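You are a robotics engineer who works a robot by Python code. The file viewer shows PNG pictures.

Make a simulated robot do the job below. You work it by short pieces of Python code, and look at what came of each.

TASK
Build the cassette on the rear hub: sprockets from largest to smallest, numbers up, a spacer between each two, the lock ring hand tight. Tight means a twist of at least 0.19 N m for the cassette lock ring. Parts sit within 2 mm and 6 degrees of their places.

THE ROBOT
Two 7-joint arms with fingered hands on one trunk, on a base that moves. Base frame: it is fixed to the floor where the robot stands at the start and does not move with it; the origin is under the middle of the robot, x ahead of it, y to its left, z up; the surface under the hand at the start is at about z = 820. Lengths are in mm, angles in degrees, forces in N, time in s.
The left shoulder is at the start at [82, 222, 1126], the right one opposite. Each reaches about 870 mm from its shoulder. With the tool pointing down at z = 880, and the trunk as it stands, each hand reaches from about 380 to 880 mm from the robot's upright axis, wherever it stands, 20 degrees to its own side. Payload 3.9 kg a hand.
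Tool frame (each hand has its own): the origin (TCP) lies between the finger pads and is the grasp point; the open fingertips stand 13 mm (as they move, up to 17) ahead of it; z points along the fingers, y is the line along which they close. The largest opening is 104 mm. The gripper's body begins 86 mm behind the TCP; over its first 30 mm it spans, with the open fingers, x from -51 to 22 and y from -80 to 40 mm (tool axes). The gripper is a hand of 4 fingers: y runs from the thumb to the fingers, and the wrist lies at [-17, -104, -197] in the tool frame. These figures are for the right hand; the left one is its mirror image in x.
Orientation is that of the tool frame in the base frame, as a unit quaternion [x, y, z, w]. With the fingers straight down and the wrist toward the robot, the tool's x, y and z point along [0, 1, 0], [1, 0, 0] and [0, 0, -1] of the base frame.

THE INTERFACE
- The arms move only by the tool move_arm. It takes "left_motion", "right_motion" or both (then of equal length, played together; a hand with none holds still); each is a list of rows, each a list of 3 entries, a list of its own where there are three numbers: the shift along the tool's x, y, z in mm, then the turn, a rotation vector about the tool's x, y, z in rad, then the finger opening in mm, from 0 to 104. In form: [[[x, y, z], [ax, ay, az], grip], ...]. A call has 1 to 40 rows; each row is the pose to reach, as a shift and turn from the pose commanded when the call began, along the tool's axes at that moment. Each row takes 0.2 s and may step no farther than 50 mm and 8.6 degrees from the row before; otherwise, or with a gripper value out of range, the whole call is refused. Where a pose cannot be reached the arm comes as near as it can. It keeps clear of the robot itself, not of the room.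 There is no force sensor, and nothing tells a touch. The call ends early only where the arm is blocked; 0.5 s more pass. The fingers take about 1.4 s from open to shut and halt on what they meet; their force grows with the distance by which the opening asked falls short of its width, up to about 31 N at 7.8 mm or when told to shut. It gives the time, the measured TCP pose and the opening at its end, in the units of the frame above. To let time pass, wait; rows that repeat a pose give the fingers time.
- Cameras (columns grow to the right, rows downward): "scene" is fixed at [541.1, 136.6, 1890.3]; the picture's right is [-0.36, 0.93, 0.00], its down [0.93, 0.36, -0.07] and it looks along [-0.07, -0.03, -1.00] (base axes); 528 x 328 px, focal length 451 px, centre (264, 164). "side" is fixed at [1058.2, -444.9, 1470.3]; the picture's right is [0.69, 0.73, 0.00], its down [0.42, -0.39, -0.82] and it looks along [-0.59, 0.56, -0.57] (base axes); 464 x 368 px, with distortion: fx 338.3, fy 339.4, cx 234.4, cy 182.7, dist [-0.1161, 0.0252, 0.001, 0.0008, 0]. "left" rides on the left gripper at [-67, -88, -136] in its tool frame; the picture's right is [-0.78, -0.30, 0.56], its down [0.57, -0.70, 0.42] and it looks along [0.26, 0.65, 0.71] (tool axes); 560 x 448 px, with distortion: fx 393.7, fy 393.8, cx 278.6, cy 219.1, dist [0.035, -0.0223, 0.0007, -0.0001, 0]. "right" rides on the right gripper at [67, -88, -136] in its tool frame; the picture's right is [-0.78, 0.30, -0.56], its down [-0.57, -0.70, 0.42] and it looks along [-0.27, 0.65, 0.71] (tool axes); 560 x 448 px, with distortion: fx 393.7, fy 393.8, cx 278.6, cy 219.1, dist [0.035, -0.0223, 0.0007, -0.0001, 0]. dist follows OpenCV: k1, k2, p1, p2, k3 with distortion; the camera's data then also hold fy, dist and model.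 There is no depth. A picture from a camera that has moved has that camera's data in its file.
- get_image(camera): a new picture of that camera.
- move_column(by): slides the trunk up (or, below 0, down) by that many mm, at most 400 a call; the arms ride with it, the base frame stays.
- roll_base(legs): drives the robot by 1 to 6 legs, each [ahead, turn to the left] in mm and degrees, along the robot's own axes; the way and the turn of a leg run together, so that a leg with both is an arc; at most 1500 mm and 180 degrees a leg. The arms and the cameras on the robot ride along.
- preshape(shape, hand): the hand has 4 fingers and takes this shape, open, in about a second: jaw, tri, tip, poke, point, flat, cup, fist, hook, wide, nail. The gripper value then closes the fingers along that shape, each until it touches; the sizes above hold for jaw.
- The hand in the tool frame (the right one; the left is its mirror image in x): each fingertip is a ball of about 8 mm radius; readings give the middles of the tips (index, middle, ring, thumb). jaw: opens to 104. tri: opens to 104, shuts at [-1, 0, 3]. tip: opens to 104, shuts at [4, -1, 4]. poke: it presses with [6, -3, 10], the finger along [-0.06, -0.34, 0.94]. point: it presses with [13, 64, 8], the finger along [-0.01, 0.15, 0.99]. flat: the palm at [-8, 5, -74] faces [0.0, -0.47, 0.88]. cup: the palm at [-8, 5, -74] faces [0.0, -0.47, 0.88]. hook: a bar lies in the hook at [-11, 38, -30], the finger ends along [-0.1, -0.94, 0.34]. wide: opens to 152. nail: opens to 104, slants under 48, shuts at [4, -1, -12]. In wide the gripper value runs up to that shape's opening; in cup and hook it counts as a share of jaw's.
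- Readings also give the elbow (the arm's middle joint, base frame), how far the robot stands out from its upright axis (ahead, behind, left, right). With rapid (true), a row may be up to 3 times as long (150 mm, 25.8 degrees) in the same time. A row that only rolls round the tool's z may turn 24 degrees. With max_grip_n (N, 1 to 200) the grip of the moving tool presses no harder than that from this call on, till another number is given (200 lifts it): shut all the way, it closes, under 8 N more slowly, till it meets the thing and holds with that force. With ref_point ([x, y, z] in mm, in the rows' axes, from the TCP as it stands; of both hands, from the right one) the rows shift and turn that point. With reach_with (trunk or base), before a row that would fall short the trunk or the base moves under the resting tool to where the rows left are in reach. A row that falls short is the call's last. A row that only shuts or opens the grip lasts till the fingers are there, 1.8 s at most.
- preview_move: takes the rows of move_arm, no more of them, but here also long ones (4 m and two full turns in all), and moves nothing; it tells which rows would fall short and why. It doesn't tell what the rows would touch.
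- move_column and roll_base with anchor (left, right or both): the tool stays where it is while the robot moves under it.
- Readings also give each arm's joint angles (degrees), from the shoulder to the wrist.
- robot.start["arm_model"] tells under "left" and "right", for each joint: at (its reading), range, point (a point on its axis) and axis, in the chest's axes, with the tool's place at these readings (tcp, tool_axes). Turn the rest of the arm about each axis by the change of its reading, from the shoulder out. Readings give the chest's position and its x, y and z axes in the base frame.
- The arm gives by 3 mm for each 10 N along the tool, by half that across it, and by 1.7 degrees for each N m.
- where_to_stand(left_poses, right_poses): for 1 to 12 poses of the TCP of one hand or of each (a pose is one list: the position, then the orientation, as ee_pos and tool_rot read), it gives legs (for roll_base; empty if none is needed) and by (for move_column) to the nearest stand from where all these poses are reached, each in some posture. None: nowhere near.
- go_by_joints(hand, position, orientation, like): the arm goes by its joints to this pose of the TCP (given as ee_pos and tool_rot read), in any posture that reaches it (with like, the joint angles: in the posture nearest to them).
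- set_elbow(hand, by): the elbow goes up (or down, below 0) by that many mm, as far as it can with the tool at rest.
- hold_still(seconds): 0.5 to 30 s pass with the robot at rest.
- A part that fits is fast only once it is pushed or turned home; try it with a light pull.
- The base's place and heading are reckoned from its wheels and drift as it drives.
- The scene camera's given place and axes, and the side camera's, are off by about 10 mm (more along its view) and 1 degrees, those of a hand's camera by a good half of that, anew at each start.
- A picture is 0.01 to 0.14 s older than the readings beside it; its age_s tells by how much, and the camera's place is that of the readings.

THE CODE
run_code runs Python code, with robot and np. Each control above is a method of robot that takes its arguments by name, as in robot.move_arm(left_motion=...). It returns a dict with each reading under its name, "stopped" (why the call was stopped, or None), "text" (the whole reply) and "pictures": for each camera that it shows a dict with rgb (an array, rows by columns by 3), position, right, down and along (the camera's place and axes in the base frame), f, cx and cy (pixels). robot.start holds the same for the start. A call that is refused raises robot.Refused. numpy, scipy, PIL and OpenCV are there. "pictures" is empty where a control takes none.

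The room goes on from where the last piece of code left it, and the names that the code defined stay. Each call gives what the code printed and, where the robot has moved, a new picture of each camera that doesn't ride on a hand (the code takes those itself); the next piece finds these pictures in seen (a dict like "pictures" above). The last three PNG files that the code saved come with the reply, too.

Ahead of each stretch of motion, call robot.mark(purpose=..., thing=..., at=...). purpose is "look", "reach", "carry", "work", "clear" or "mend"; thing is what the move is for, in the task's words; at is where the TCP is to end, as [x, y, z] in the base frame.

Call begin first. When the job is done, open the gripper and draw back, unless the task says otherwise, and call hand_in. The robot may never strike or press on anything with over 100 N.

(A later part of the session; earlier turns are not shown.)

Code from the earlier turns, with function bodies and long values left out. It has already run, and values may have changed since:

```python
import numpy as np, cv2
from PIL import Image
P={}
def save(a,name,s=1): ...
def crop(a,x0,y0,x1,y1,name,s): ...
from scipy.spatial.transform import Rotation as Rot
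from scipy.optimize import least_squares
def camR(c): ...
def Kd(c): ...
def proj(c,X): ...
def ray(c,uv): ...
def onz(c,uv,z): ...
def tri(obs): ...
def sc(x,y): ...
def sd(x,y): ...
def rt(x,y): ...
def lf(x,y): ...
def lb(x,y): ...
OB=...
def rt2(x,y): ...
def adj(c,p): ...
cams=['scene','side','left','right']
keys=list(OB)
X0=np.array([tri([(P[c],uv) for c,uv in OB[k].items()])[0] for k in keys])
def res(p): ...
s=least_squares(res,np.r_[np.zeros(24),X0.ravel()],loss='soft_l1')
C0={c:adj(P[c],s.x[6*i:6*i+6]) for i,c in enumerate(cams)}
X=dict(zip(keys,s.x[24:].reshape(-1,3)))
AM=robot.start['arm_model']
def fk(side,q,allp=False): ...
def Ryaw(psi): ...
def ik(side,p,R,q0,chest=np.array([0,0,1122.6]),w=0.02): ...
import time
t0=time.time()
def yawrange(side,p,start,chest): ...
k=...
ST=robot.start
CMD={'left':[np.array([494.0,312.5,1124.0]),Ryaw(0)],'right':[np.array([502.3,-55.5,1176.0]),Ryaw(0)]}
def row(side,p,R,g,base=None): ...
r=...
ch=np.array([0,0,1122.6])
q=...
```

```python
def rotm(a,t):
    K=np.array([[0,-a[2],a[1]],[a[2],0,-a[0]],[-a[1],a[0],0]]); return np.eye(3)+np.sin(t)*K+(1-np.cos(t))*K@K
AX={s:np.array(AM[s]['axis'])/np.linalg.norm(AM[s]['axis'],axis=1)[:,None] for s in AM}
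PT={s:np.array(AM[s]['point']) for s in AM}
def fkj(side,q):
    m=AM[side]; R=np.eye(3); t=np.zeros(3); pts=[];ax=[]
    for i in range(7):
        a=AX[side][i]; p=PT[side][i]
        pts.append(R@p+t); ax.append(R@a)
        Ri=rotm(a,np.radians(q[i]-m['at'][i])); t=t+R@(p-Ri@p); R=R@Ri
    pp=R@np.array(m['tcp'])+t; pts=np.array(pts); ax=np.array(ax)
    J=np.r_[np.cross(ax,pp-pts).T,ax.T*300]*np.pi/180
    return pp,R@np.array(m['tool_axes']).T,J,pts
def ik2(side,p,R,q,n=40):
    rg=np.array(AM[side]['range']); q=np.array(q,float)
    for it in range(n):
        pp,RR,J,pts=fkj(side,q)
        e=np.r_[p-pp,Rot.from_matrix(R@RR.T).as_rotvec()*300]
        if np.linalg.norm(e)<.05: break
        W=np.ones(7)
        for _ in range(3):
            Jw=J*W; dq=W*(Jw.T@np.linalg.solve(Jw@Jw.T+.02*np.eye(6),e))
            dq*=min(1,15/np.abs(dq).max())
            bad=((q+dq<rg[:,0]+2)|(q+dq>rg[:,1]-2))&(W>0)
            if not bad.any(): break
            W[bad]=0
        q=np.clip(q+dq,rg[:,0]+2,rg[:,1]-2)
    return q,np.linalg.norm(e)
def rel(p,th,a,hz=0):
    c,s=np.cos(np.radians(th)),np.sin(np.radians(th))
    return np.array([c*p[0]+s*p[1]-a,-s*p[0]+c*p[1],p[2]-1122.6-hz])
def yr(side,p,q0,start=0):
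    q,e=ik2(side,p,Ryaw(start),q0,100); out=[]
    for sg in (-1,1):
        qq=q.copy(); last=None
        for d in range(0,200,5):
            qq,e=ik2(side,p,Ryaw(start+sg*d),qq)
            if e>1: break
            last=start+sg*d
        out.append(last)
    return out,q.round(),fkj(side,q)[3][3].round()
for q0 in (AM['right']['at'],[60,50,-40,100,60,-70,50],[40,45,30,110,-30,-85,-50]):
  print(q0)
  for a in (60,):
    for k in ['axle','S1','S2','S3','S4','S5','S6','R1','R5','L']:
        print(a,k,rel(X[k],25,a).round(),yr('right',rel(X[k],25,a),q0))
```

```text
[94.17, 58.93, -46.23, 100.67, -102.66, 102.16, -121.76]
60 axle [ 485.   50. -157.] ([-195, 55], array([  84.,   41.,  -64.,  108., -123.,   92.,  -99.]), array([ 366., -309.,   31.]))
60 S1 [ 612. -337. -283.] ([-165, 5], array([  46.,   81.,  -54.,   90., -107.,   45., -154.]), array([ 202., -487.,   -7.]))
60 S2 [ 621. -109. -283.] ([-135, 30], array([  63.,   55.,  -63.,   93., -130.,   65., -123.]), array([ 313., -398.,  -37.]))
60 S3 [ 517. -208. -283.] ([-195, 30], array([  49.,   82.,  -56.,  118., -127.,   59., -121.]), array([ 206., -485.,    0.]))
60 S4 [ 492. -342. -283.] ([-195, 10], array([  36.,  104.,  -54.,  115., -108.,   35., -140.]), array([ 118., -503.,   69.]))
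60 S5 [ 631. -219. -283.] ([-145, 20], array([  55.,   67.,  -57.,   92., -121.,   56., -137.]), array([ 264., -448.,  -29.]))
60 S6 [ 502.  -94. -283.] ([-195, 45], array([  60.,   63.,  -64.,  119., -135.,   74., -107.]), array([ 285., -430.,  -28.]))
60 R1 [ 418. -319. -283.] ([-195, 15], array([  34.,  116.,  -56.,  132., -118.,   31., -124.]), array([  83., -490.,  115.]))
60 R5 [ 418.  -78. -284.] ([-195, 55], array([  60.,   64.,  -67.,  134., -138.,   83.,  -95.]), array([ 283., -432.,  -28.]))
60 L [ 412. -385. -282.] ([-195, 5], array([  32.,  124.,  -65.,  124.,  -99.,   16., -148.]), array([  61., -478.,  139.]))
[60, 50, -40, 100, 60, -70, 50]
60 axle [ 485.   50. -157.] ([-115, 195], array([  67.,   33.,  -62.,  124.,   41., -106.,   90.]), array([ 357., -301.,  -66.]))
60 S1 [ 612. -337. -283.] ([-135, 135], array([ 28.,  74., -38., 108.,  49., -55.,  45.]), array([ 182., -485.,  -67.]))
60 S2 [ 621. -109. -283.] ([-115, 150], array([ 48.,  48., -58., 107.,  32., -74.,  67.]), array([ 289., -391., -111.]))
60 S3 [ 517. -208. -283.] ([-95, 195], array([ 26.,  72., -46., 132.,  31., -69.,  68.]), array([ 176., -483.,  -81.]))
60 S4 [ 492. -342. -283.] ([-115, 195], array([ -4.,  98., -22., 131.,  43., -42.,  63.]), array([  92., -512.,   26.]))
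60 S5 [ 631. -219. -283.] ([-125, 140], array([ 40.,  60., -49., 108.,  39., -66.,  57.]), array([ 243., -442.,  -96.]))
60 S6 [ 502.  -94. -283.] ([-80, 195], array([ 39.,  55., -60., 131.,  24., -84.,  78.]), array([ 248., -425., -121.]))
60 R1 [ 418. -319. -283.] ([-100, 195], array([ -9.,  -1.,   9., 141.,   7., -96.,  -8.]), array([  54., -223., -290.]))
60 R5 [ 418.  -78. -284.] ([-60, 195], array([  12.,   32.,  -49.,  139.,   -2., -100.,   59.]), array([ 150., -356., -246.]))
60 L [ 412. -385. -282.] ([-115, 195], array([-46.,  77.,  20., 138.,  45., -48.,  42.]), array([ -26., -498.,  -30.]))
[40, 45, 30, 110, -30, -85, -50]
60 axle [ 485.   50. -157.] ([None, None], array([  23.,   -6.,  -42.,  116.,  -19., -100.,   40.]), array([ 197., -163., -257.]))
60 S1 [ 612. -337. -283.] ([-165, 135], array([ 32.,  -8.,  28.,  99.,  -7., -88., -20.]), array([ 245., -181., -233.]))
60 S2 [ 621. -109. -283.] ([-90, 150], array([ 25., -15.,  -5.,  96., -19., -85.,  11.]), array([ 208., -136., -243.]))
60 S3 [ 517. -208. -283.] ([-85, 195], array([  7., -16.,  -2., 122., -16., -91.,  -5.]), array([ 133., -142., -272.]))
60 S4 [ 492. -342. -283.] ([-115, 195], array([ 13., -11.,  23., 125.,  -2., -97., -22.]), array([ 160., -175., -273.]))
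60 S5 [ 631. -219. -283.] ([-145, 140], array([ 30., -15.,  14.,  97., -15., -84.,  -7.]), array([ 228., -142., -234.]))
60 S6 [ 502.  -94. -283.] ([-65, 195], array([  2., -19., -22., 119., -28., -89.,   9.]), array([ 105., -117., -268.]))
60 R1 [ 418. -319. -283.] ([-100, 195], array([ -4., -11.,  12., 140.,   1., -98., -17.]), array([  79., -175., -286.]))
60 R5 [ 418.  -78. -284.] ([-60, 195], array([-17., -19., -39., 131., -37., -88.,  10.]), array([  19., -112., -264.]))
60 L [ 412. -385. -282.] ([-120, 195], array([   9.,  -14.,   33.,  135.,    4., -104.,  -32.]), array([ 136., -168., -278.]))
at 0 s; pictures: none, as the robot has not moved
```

```python
LOG=[]
def snap(cam='right',tag=None):
    r=robot.get_image(camera=cam); c=r['pictures'][cam]; c['rd']={k:v for k,v in r.items() if k not in('pictures','text')}; c['cam']=cam; c['tag']=tag
    c['cmd']={s:[v.copy() for v in CMD[s]] for s in CMD}
    LOG.append(c); return c
robot.mark(purpose="reach",thing="largest sprocket",at=[518,172,1176])
r=robot.roll_base(legs=[[40,25]])
print(r['text'])
cR=snap('right'); cL=snap('left')
print(cR['rd'])
save(cR['rgb'],'right.png',2); save(cL['rgb'],'left.png',2)
```

```text
time_s: 2.1
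left_ee_pos: [346.1, 505.3, 1122.9]
left_tool_rot: [0.531, 0.847, -0.001, 0.0]
left_grip_width: 104.0
left_shape: jaw
left_fingertips: [[-12.2, 59.2, 2.4], [11.0, 60.3, 4.4], [35.1, 59.5, 0.3], [0.8, -59.7, 1.1]]
left_joint angles: [35.3, 58.7, 9.7, 128.3, 64.4, -115.0, 38.4]
left_elbow: [46.7, 517.2, 1033.9]
right_ee_pos: [514.8, 177.8, 1176.0]
right_tool_rot: [0.531, 0.847, 0.0, 0.0]
right_grip_width: 103.5
right_shape: jaw
right_fingertips: [[12.5, 59.5, 2.5], [-10.8, 60.1, 4.3], [-34.8, 59.3, -0.3], [0.0, -60.0, 1.0]]
right_joint angles: [94.2, 58.9, -46.3, 100.6, -102.7, 102.2, -121.8]
right_elbow: [488.8, -190.0, 1230.5]
trunk travel left (down, up): [-575.0, 365.0]
robot x, y, heading: [36.5, 10.3, 26.0]
stands out: [580.0, 235.0, 536.0, 448.0]
chest position: [38.0, 9.3, 1122.3]
chest axes: [[0.9003, 0.4353, -0.0004], [-0.4353, 0.9003, -0.0006], [0.0001, 0.0007, 1.0]]
{'stopped': None, 'taken': ''}
at 2 s; pictures: scene, side, right.png, left.png
```

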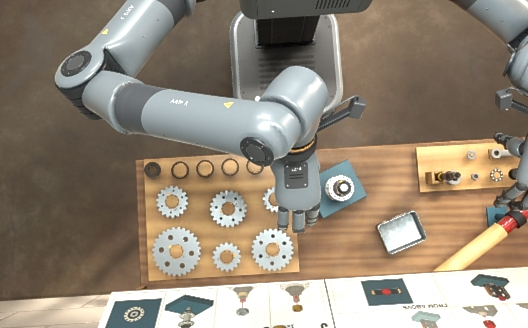

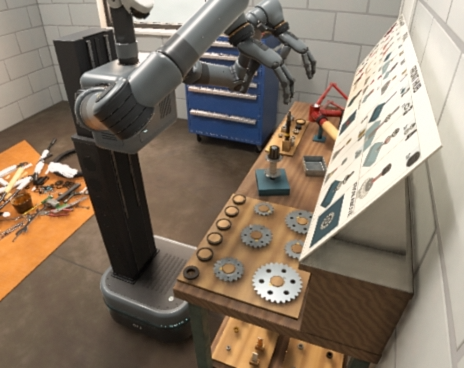

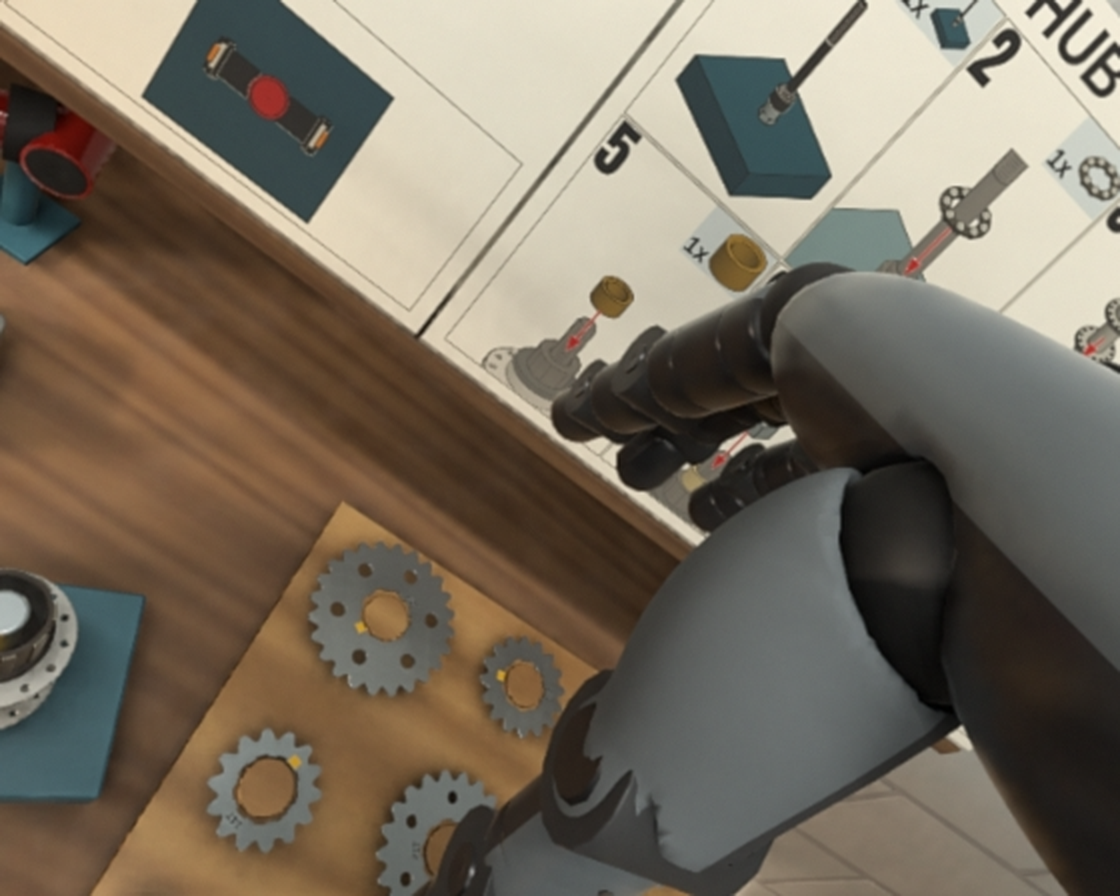

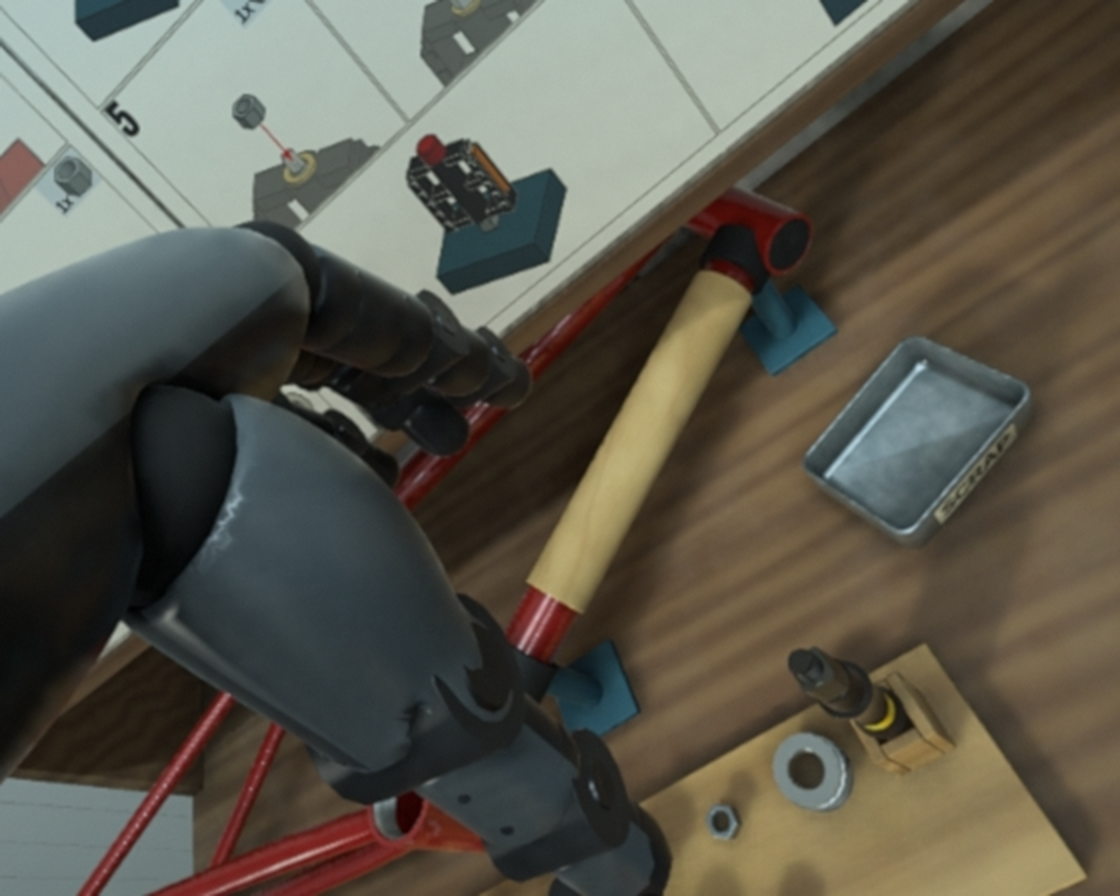

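```python
RD=r
def Rq(q): return Rot.from_quat(q).as_matrix()
def mount(c,rd,side):
    R=Rq(rd[side+'_tool_rot']); return (R.T@(c['position']-np.array(rd[side+'_ee_pos']))).round(2),(camR(c)@R).round(4)
print(mount(P['right'],ST,'right')); print(mount(cR,RD,'right'))
CMD['right']=[np.array([514.8,177.8,1176.0]),Ryaw(25.8)]
CMD['left']=[np.array([346.1,505.3,1123.4]),Ryaw(25.8)]
cR['rd']=RD; P['right']['rd']=ST
GR={'right':104.,'left':104.}
def snap(cam='right',tag=None):
    r=robot.get_image(camera=cam); c=r['pictures'][cam]; c['rd']={k:v for k,v in RD.items() if k not in('pictures','text')}; c['cam']=cam; c['tag']=tag
    c['cmd']={s:[v.copy() for v in CMD[s]] for s in CMD}
    LOG.append(c); return c
def yawof(R): return np.degrees(np.arctan2(R[1,1],R[0,1]))
def show(side='right'):
    r=RD; R=Rq(r[side+'_tool_rot'])
    print('t',r['time_s'],'stop',r['stopped'],'pos',r[side+'_ee_pos'],'d',(np.array(r[side+'_ee_pos'])-CMD[side][0]).round(1),'yaw %.1f'%yawof(R),'drot',np.degrees(Rot.from_matrix(R@CMD[side][1].T).as_rotvec()).round(2),'grip',r[side+'_grip_width'])
    print('   tips',r[side+'_fingertips'],'q',r[side+'_joint angles'],'elbow',r[side+'_elbow'],'chest',r['chest position'])
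from scipy.interpolate import PchipInterpolator
def plan(wps,side='right',v=40.,w=7.5,ease=True,nmin=1):
    # wps: list of (pos, yaw or R, grip); smooth rows through them
    p0,R0=CMD[side]; S=[np.r_[p0,0,0,0,GR[side]]]
    y0=yawof(R0)
    for p,a,g in wps:
        if np.isscalar(a): 
            R=Ryaw(a)
        else: R=a
        rv=Rot.from_matrix(R@R0.T).as_rotvec()
        S.append(np.r_[p,np.degrees(rv),g])
    S=np.array(S,float)
    d=np.maximum(np.maximum(np.linalg.norm(np.diff(S[:,:3],axis=0),axis=1)/v,np.linalg.norm(np.diff(S[:,3:6],axis=0),axis=1)/w),1e-3)
    u=np.r_[0,np.cumsum(d)]; f=PchipInterpolator(u,S)
    n=max(nmin,int(np.ceil(u[-1])))
    while True:
        t=np.linspace(0,1,n+1)
        if ease and n>=4: t=t-0.45*np.sin(2*np.pi*t)/(2*np.pi)
        Q=f(t*u[-1])
        if np.linalg.norm(np.diff(Q[:,:3],axis=0),axis=1).max()<=min(49,v*1.25)+1e-6 and np.linalg.norm(np.diff(Q[:,3:6],axis=0),axis=1).max()<=min(8.4,w*1.2)+1e-6: break
        n+=1
    return [(q[:3],Rot.from_rotvec(np.radians(q[3:6])).as_matrix()@R0,q[6]) for q in Q[1:]]
def run(poses,side='right',quiet=False,**kw):
    global RD
    rows=[row(side,p,R,g) for p,R,g in poses]
    RD=robot.move_arm(**{side+'_motion':rows},**kw)
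    CMD[side]=[np.array(poses[-1][0],float),poses[-1][1]]; GR[side]=poses[-1][2]
    if RD['stopped'] or 'short' in RD['text']: print('!!',RD['text'])
    if not quiet: show(side)
    return RD
def prev(poses,side='right'):
    return robot.preview_move(**{side+'_motion':[row(side,p,R,min(g,104)) for p,R,g in poses]})['text']
print(prev(plan([([580,110,1060],20,104),([680,20,940],12,104),([751,-21,840],10,104)])))
robot.mark(purpose="reach",thing="largest sprocket",at=[751,-21,840])
RD=robot.preshape(shape='wide',hand='right'); show(); GR['right']=152
run(plan([([570,120,1050],20,140)]))
c1=snap(tag='A'); save(c1['rgb'],'right.png',2); print(mount(c1,RD,'right'))
```

```text
(array([  66.51,  -89.21, -137.42]), array([[-0.7759,  0.2967, -0.5567],
       [-0.5722, -0.7025,  0.4231],
       [-0.2656,  0.6469,  0.7149]]))
(array([  68.02,  -88.17, -137.1 ]), array([[-0.7757,  0.2952, -0.5578],
       [-0.5723, -0.7019,  0.4242],
       [-0.2661,  0.6482,  0.7134]]))
every row is in reach
right fingertips at the last pose, as now bent (base frame): [[806.0, 0.0, 837.0], [811.0, -22.0, 836.0], [815.0, -46.0, 840.0], [691.0, -32.0, 839.0]]
t 3.0 stop None pos [514.8, 177.4, 1176.2] d [ 0.  -0.4  0.2] yaw 25.8 drot [0.   0.   0.03] grip 150.5
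   tips [[15.4, 81.6, -14.8], [-10.9, 83.1, -12.0], [-36.1, 79.5, -14.2], [-0.3, -83.1, -12.8]] q [94.2, 58.9, -46.3, 100.6, -102.7, 102.2, -121.8] elbow [484.4, -186.6, 1231.6] chest [37.6, 8.3, 1122.5]
t 4.3 stop None pos [569.8, 119.6, 1049.8] d [-0.2 -0.4 -0.2] yaw 20.1 drot [0.16 0.03 0.11] grip 141.0
   tips [[14.1, 77.1, -10.0], [-11.5, 79.0, -9.4], [-37.3, 77.3, -12.6], [-0.1, -77.0, -9.3]] q [76.3, 72.1, -49.1, 112.8, -109.3, 88.8, -118.5] elbow [475.8, -268.5, 1177.6] chest [37.6, 8.1, 1122.5]
(array([  68.28,  -88.81, -136.65]), array([[-0.7741,  0.2956, -0.5599],
       [-0.5735, -0.7016,  0.4228],
       [-0.2678,  0.6484,  0.7127]]))
at 4 s; pictures: scene, side, right.png
```

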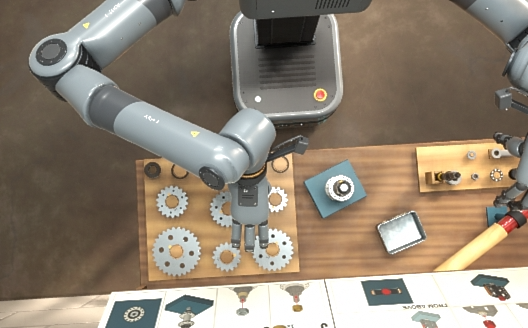

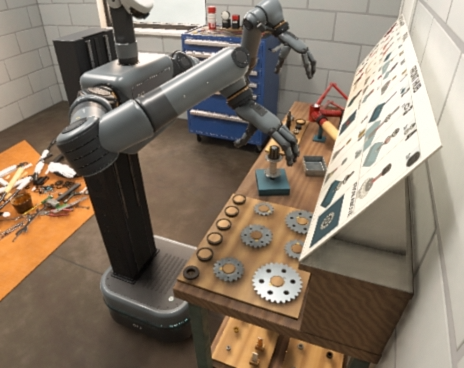

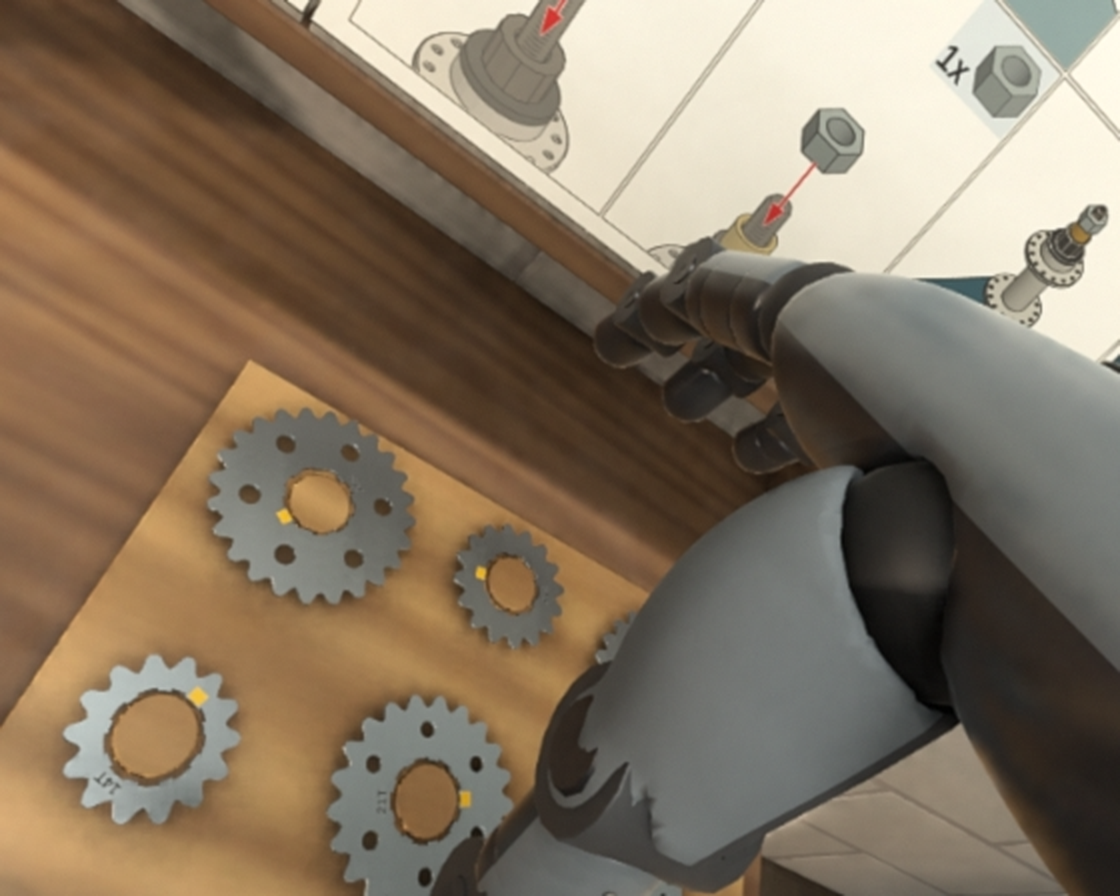

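```python
def mountc(c):
    p,R=c['cmd'][c['cam']]; return (R.T@(c['position']-p)).round(2),(camR(c)@R).round(4)
print(mountc(c1))
c1b=snap(tag='A2'); print(c1b['position'],c1['position'],np.abs(c1b['rgb'].astype(int)-c1['rgb']).mean())
run(plan([([670,40,935],13,140)]))
c2=snap(tag='B'); save(c2['rgb'],'right.png',2); print(mountc(c2))
```

```text
(array([  67.42,  -89.33, -136.6 ]), array([[-0.7751,  0.2968, -0.5579],
       [-0.5737, -0.7003,  0.4247],
       [-0.2646,  0.6493,  0.7131]]))
[ 463.   152.8 1186.6] [ 463.   152.8 1186.6] 5.225217899659864
t 6.4 stop None pos [668.9, 39.2, 935.2] d [-1.1 -0.8  0.2] yaw 13.2 drot [-0.18  0.14  0.24] grip 139.9
   tips [[14.5, 77.1, -9.2], [-10.8, 78.4, -7.7], [-37.3, 77.3, -12.6], [0.8, -78.1, -9.6]] q [60.5, 80.8, -53.6, 106.4, -116.4, 69.9, -123.1] elbow [450.5, -321.0, 1151.0] chest [37.5, 8.2, 1122.5]
(array([  68.22,  -89.24, -136.6 ]), array([[-0.773 ,  0.3024, -0.5576],
       [-0.5778, -0.6984,  0.4224],
       [-0.2617,  0.6487,  0.7146]]))
at 6 s; pictures: scene, side, right.png
```

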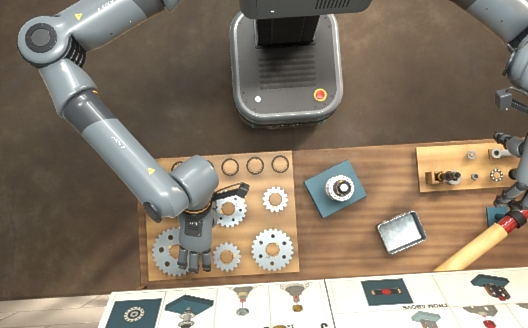

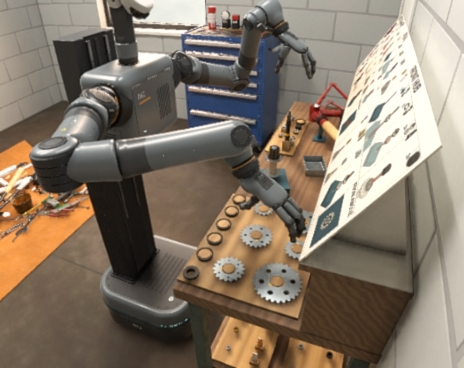

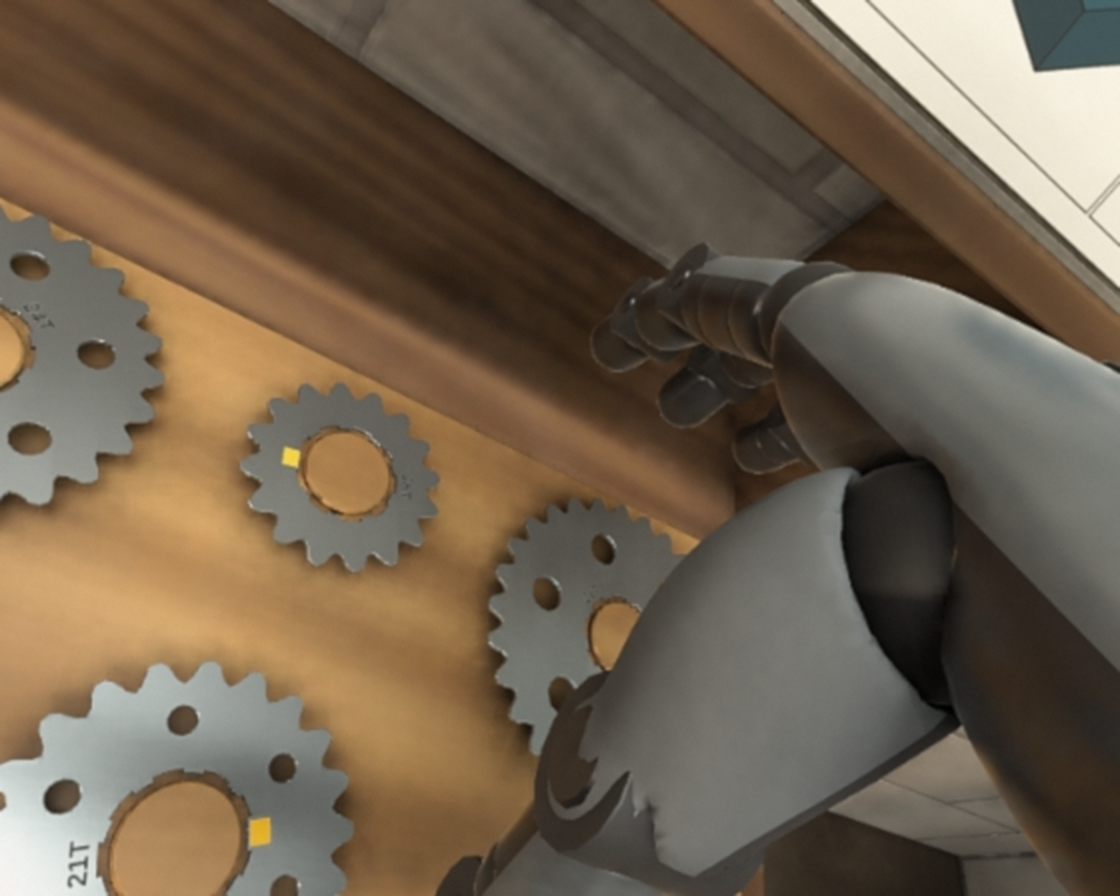

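```python
def snapn(cam='right',tag=None,n=4):
    c=snap(cam,tag); A=[c['rgb'].astype(np.float32)]
    for i in range(n-1): A.append(robot.get_image(camera=cam)['pictures'][cam]['rgb'].astype(np.float32))
    c['img']=np.mean(A,axis=0); c['rgb']=np.clip(c['img']+.5,0,255).astype(np.uint8); return c
c2=snapn(tag='B',n=6)
crop(c2['rgb'],0,320,190,448,'a.png',7)
crop(c2['rgb'],280,110,420,250,'b.png',7)
crop(c2['rgb'],0,90,360,400,'c.png',4)
```

```text
at 6 s; pictures: a.png, b.png, c.png
```

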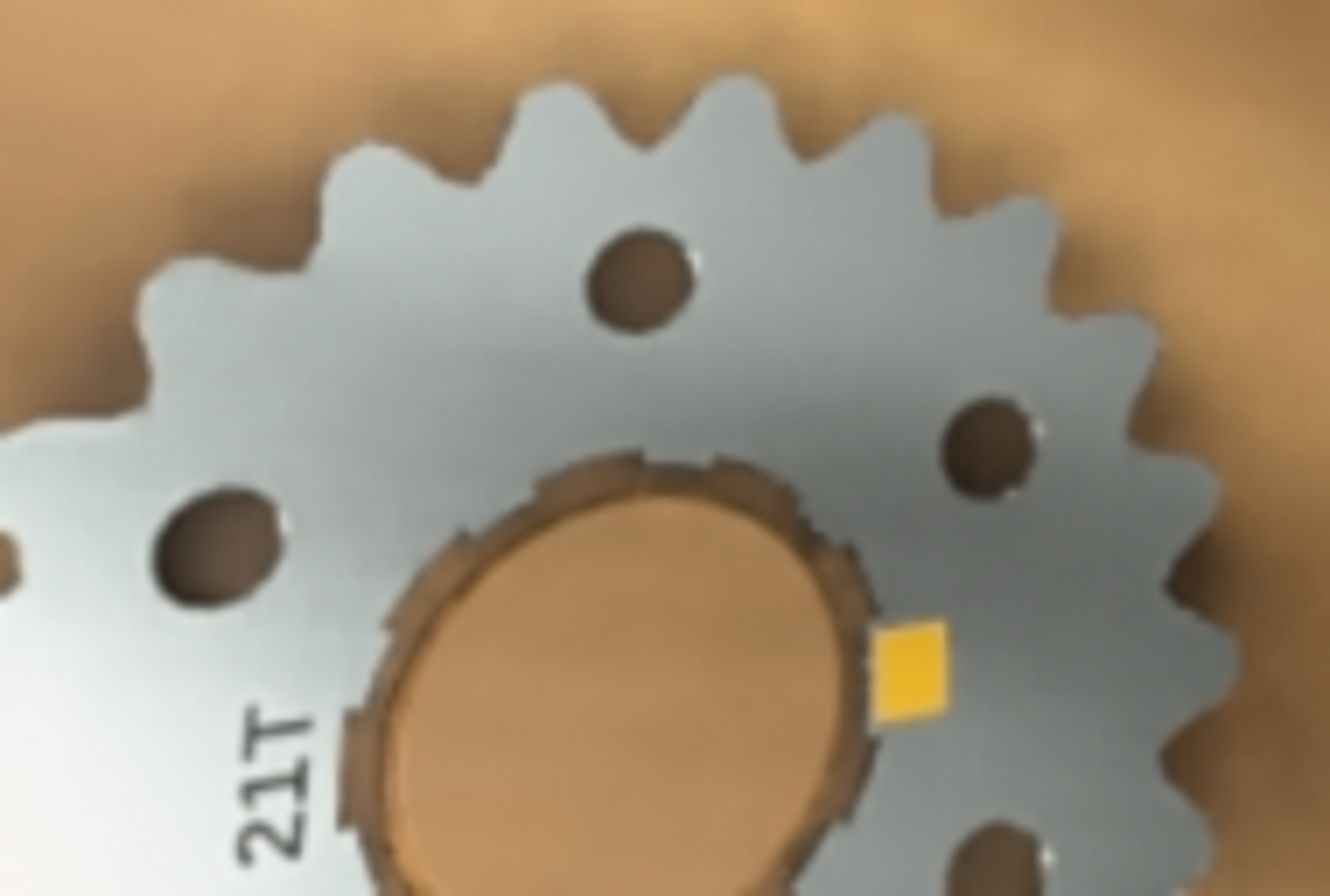

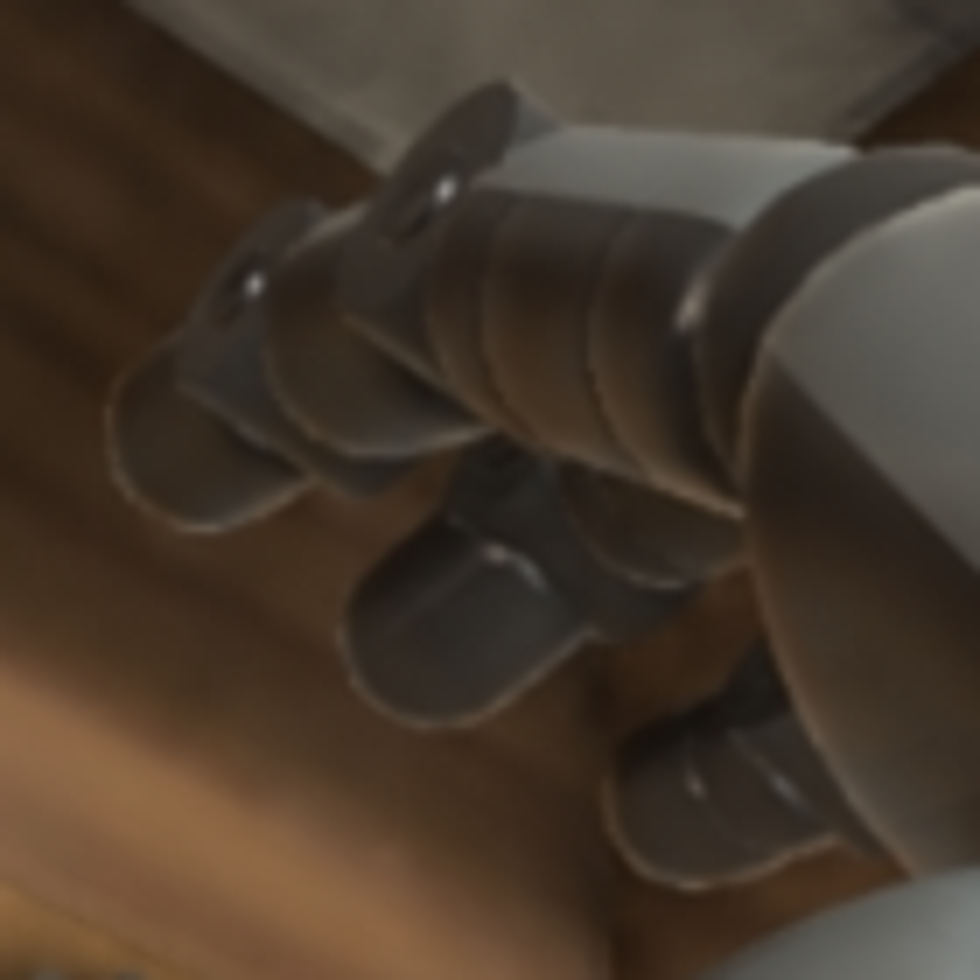

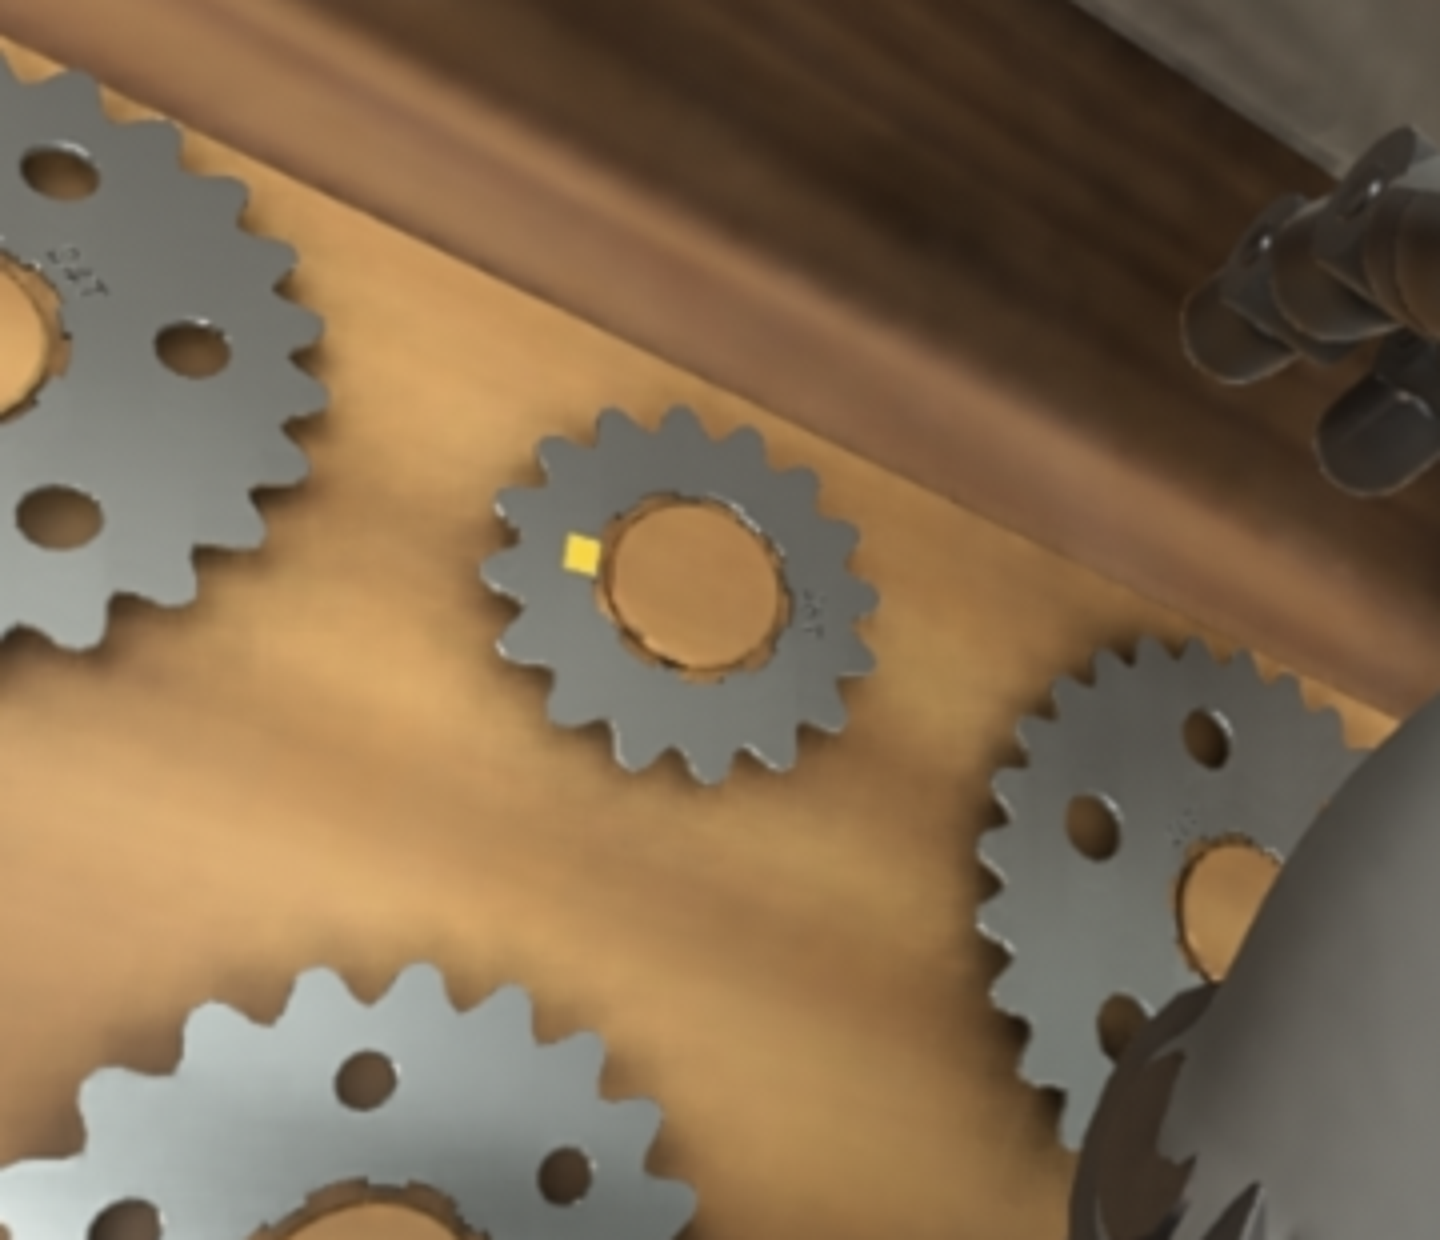

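```python
# nominal mount
def ortho(M):
    U,_,Vt=np.linalg.svd(M); return U@Vt
MN_R=ortho(np.array([[-0.7755,0.296,-0.5577],[-0.5725,-0.702,0.4235],[-0.266,0.648,0.7138]])); MN_p=np.array([67.5,-88.8,-136.9])
def toolpose(c):
    R=ortho(camR(c)).T@MN_R; return c['position']-R@MN_p,R
def camfrom(c,p,R,m):
    # camera dict for tool pose p,R and mount correction m (tool axes: mm, deg)
    d={k:c[k] for k in ('f','fy','cx','cy','dist')}
    Rc=MN_R@Rot.from_rotvec(np.radians(m[3:6])).as_matrix().T@R.T
    d['position']=p+R@(MN_p+m[:3]); d['right'],d['down'],d['along']=Rc
    return d
MOUNT=np.array([0.87,5.46,0.8,-0.48,-0.05,0.])
def cal(c,m=None): return camfrom(c,*toolpose(c),MOUNT if m is None else m)
def rect(c,img,ctr,half,res=0.1,R=np.eye(3)):
    n=int(2*half/res); g=(np.arange(n)+.5)*res-half
    U,V=np.meshgrid(g,-g); Xs=np.array(ctr)+np.c_[U.ravel(),V.ravel(),0*U.ravel()]@R.T
    uv=proj(c,Xs).astype(np.float32).reshape(n,n,2)
    return cv2.remap(img,uv[...,0],uv[...,1],cv2.INTER_CUBIC)
ims=[rect(cal(c),c['rgb'],X[k],62,.25) for c,k in [(c2,'S3'),(c2,'S5'),(c2,'S2'),(c1,'S3'),(c1,'S6'),(c1,'S2')]]
save(np.vstack([np.hstack(ims[:3]),np.hstack(ims[3:])]),'a.png')
```

```text
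at 6 s; pictures: a.png
```

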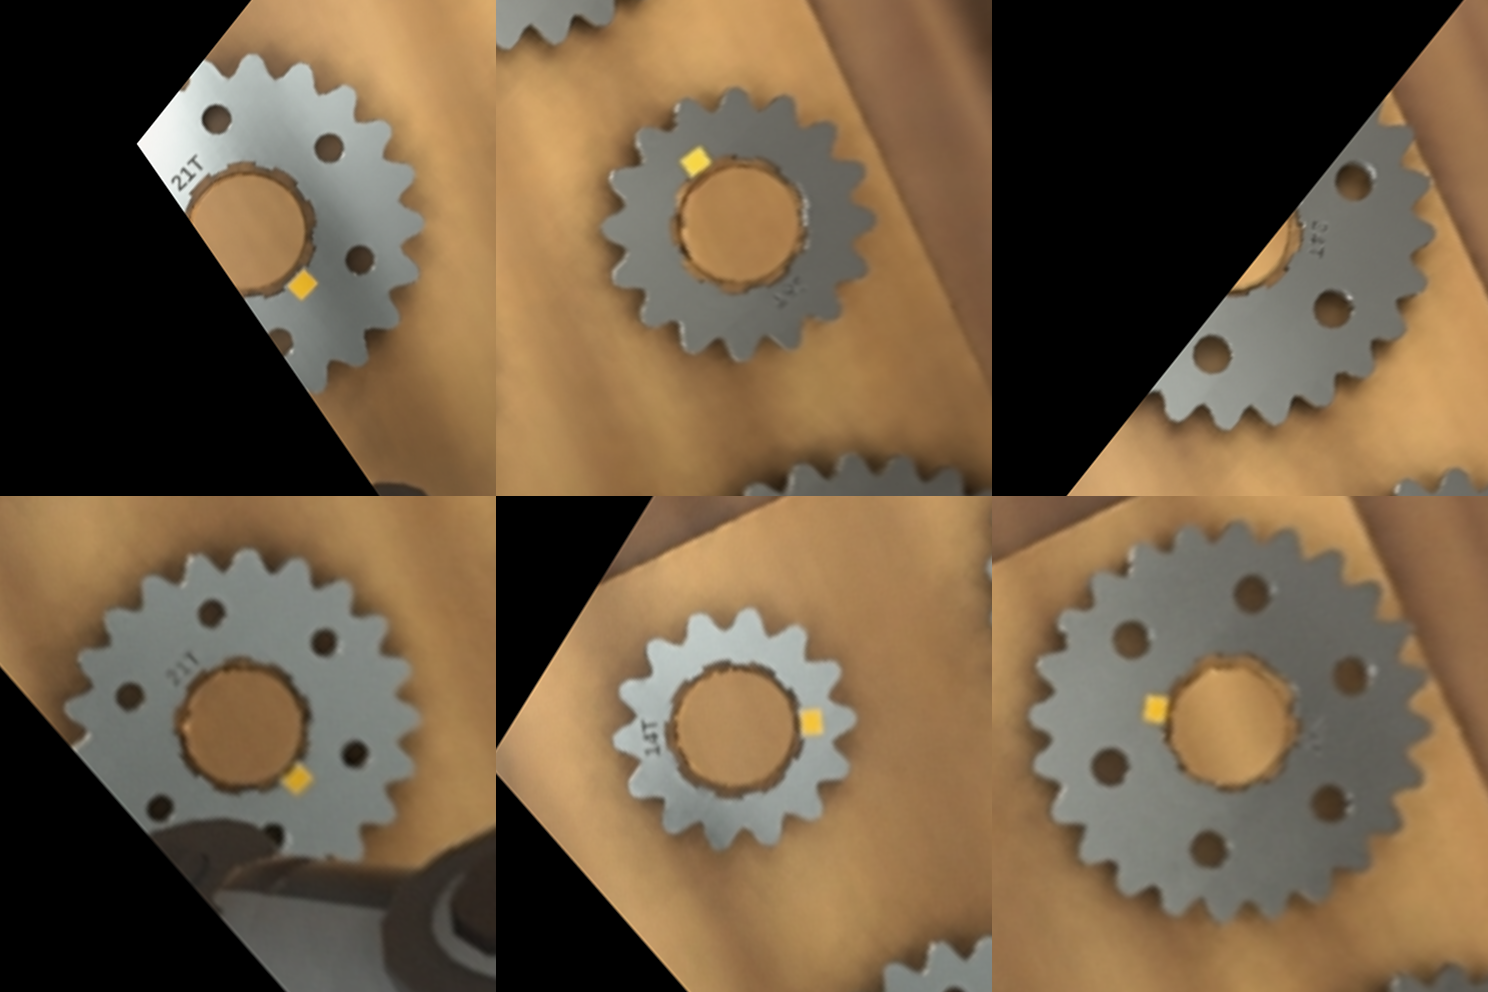

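```python
from scipy.ndimage import map_coordinates, gaussian_filter
NT={'S1':28,'S2':24,'S3':21,'S4':18,'S5':16,'S6':14}
# shape: Rtip, depth, hole circle R, hole r
SH={'S1':[58.7,5.5,36.5,5.6],'S2':[50.5,5.5,32.3,4.6],'S3':[44.5,5.5,29.5,3.5],'S4':[38.5,5.5,26.5,2.0],'S5':[34.5,5.5,0,0],'S6':[30.5,5.5,0,0]}
TP=[2.0,0.14,0.46]  # thickness, tip half width, flank end (fraction of pitch)
def spr_model(k,sh=None,tp=None,key=True):
    Rt,dep,Rh,rh=SH[k] if sh is None else sh; th,a,b=TP if tp is None else tp; N=NT[k]; pa=2*np.pi/N
    pts=[];nr=[];kind=[]
    def pol(r,t): return np.array([r*np.cos(t),r*np.sin(t)])
    for i in range(N):
        t0=i*pa
        pts.append(pol(Rt,t0)); nr.append(pol(1,t0)); kind.append(0)
        for sg in (-1,1):
            A=pol(Rt,t0+sg*a*pa);B=pol(Rt-dep,t0+sg*b*pa); d=(B-A)/np.linalg.norm(B-A); n=np.array([d[1],-d[0]])*sg
            for f in (.35,.65): pts.append(A+f*(B-A)); nr.append(n); kind.append(1)
    if SH[k][2]>0:
        for i in range(6):
            c=pol(Rh,np.radians(30+60*i))
            for t in np.arange(12)*np.pi/6: pts.append(c+pol(rh,t)); nr.append(-pol(1,t)); kind.append(2)
    return np.array(pts),np.array(nr),np.array(kind),th
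def place(model,T,cam):
    # T=(origin of top face, R); silhouette edge: lower face where the wall faces the camera
    pts,nr,kind,th=model; o,R=T
    Pw=o+pts@R[:,:2].T; Nw=nr@R[:,:2].T
    face=np.einsum('ij,ij->i',Nw,cam['position']-Pw)>0
    return Pw,Nw,face
def Rz(a): return Rot.from_euler('z',a,degrees=True).as_matrix()
def feat(c):
    if 'F' not in c:
        im=c.get('img',c['rgb'].astype(np.float32)); c['F']=im
    return c['F']
def search(c,uv,nv,w=3.,mode='chroma',thr=8,sign=1):
    im=feat(c); s=np.arange(-w-1,w+1.01,.25); tv=np.c_[-nv[:,1],nv[:,0]]
    pr=0
    for o in (-.5,0,.5):
        G=uv[:,None,:]+s[None,:,None]*nv[:,None,:]+o*tv[:,None,:]
        pr=pr+np.stack([map_coordinates(im[...,j],[G[...,1],G[...,0]],order=1,mode='nearest') for j in range(3)],-1)/3
    g=(pr[:,4:]-pr[:,:-4]); sm=s[2:-2]
    if mode=='chroma': e=sign*(g[...,0]-g[...,2])
    elif mode=='lum': e=sign*g.mean(-1)
    else: e=np.linalg.norm(g,axis=-1)/np.sqrt(3)
    e2=e*np.exp(-.5*(sm/(1.5*w))**2); e2[:,:2]=-1e3; e2[:,-2:]=-1e3
    i=e2.argmax(1); pk=e[np.arange(len(e)),i]
    W=np.clip(e-.5*pk[:,None],0,None)*(np.abs(sm[None]-sm[i][:,None])<=1.6)
    off=(W*sm).sum(1)/np.maximum(W.sum(1),1e-6)
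    ok=(pk>thr)&(np.abs(off)<w-.1)&(uv[:,0]>3)&(uv[:,0]<im.shape[1]-4)&(uv[:,1]>3)&(uv[:,1]<im.shape[0]-4)
    return uv+off[:,None]*nv,ok
HAND=np.array([[560,180],[430,130],[360,120],[290,160],[290,215],[345,268],[300,325],[275,345],[262,390],[215,425],[200,448],[560,448]],np.float32)
def inhand(uv,poly=None):
    from matplotlib.path import Path
    return Path(HAND if poly is None else poly).contains_points(uv)
try: inhand(np.zeros((1,2)))
except Exception as e:
    print(e)
    def inhand(uv,poly=None):
        pl=np.array(HAND if poly is None else poly,np.float32); return np.array([cv2.pointPolygonTest(pl,(float(u),float(v)),False)>0 for u,v in uv])
def edges(c,cam,model,T,w=3,mode='chroma',thr=6,poly=None,sign=1):
    Pw,Nw,face=place(model,T,cam); Pw=Pw-np.outer(face*model[3],T[1][:,2])
    Tw=np.cross(T[1][:,2],Nw); uv=proj(cam,Pw); tv=proj(cam,Pw+.1*Tw)-uv; nv=np.c_[tv[:,1],-tv[:,0]]; nv/=np.linalg.norm(nv,axis=1)[:,None]
    nv*=np.sign(np.einsum('ij,ij->i',nv,proj(cam,Pw+.1*Nw)-uv))[:,None]
    m,ok=search(c,uv,nv,w,mode,thr,sign); ok&=~inhand(uv,poly)
    ok&=((Pw-cam['position'])@cam['along']>.75*np.linalg.norm(Pw-cam['position'],axis=1))
    return dict(m=m[ok],nv=nv[ok],idx=np.where(ok)[0],face=face[ok])
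def eres(cam,model,T,E):
    pts=model[0][E['idx']]; Pw=T[0]+pts@T[1][:,:2].T-np.outer(E['face']*model[3],T[1][:,2])
    return np.einsum('ij,ij->i',proj(cam,Pw)-E['m'],E['nv'])
POSE={k:np.r_[X[k][:2]+[-1.5,4.5],np.degrees(np.arctan2(*(X['k'+k[1]]-X[k])[1::-1]))] for k in NT}
ZS=840.
c0=P['right']; c0['cam']='right'
c1['img']=(c1['rgb'].astype(np.float32)+c1b['rgb'])/2
def fit2d(c,cam,k,p,z,ws=(4,3,2,2)):
    md=spr_model(k); p=np.array(p,float)
    # coarse grid
    for w in ws:
        E=edges(c,cam,md,(np.r_[p[:2],z],Rz(p[2])),w)
        if len(E['idx'])<25: return None
        s=least_squares(lambda p:eres(cam,md,(np.r_[p[:2],z],Rz(p[2])),E),p,loss='soft_l1',f_scale=.3); p=s.x
    return p,len(E['idx']),np.median(np.abs(s.fun))
INIT={}
for nm,c in [('c0',c0),('cR',cR),('c1',c1),('c2',c2)]:
    for k in NT:
        p=POSE[k].copy()
        if nm=='c0': p[:2]=X[k][:2]
        best=None
        for dx,dy in [(0,0),(2,0),(-2,0),(0,2),(0,-2)]:
            o=fit2d(c,cal(c),k,p+[dx,dy,0],ZS)
            if o and (best is None or o[1]/(o[2]+.2)>best[1]/(best[2]+.2)): best=o
        if best: print(nm,k,best[0].round(2),best[1],round(best[2],2)); INIT[nm,k]=best[0]
```

```text
No module named 'matplotlib'
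c0 S1 [ 751.48  -22.36 -111.1 ] 199 0.49
c0 S2 [663.41 189.75 162.8 ] 49 0.13
c0 S3 [611.48  54.7  -49.  ] 172 0.29
c0 S4 [ 645.38  -77.33 -135.03] 111 0.23
c0 S5 [719.54  94.12 113.66] 80 0.23
cR S2 [660.6  197.08 163.03] 142 0.34
cR S3 [609.88  62.01 -48.88] 52 0.15
cR S5 [716.81 102.46 113.95] 62 0.25
cR S6 [547.24 158.37   5.46] 70 0.11
c1 S2 [661.06 194.91 162.94] 130 0.35
c1 S3 [610.    59.78 -48.54] 90 0.42
c1 S5 [717.29 100.34 114.12] 80 0.36
c1 S6 [547.25 156.1    5.49] 70 0.19
c2 S1 [ 751.4   -16.23 -110.85] 66 0.56
c2 S2 [661.05 194.8  163.49] 52 0.45
c2 S3 [610.56  59.82 -48.8 ] 60 0.34
c2 S5 [718.38 100.06 114.2 ] 80 0.58
at 6 s; pictures: none, as the robot has not moved
```

```python
for k in SH: SH[k]=list(SH[k])+[30.]
def spr_model(k,sh=None,tp=None):
    Rt,dep,Rh,rh,ph=SH[k] if sh is None else sh; th,a,b=TP if tp is None else tp; N=NT[k]; pa=2*np.pi/N
    pol=lambda r,t: np.stack([r*np.cos(t),r*np.sin(t)],-1)
    t0=np.arange(N)*pa; pts=[pol(Rt,t0)]; nr=[pol(1,t0)]; kind=[0]*N
    for sg in (-1,1):
        A=pol(Rt,t0+sg*a*pa);B=pol(Rt-dep,t0+sg*b*pa); d=(B-A)/np.linalg.norm(B-A,axis=1)[:,None]; n=np.c_[d[:,1],-d[:,0]]*sg
        for f in (.3,.65): pts.append(A+f*(B-A)); nr.append(n); kind+=[1]*N
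    if SH[k][2]>0:
        t=np.arange(12)*np.pi/6
        for i in range(6):
            pts.append(pol(Rh,np.radians(ph+60*i))+pol(rh,t)); nr.append(-pol(1,t)); kind+=[2]*12
    return np.vstack(pts),np.vstack(nr),np.array(kind),th
def overlay(c,items,name,s=3,box=None):
    x0,y0,x1,y1=box or (0,0,c['rgb'].shape[1],c['rgb'].shape[0])
    im=np.array(Image.fromarray(c['rgb'][y0:y1,x0:x1]).resize(((x1-x0)*s,(y1-y0)*s),Image.BICUBIC))
    for uv,col in items:
        for u,v in np.atleast_2d(uv):
            if abs(u)<5000 and abs(v)<5000: cv2.circle(im,(int(round(((u-x0+.5)*s-.5)*16)),int(round(((v-y0+.5)*s-.5)*16))),20,col,-1,cv2.LINE_AA,4)
    if name: Image.fromarray(im).save(name)
    return im
it=[]
for (nm,k),p in INIT.items():
    if nm=='c2' or nm=='c1':
        c=c2 if nm=='c2' else c1
        md=spr_model(k); T=(np.r_[p[:2],ZS],Rz(p[2])); E=edges(c,cal(c),md,T,2.5)
        it.append((nm,E['m'],(0,255,0))); it.append((nm,proj(cal(c),T[0]+md[0]@T[1][:,:2].T),(255,0,0)))
overlay(c2,[(a,b) for n,a,b in it if n=='c2'],'a.png',4,(0,90,360,448)); overlay(c1,[(a,b) for n,a,b in it if n=='c1'],'b.png',5,(20,190,300,448));
```

```text
at 6 s; pictures: a.png, b.png
```

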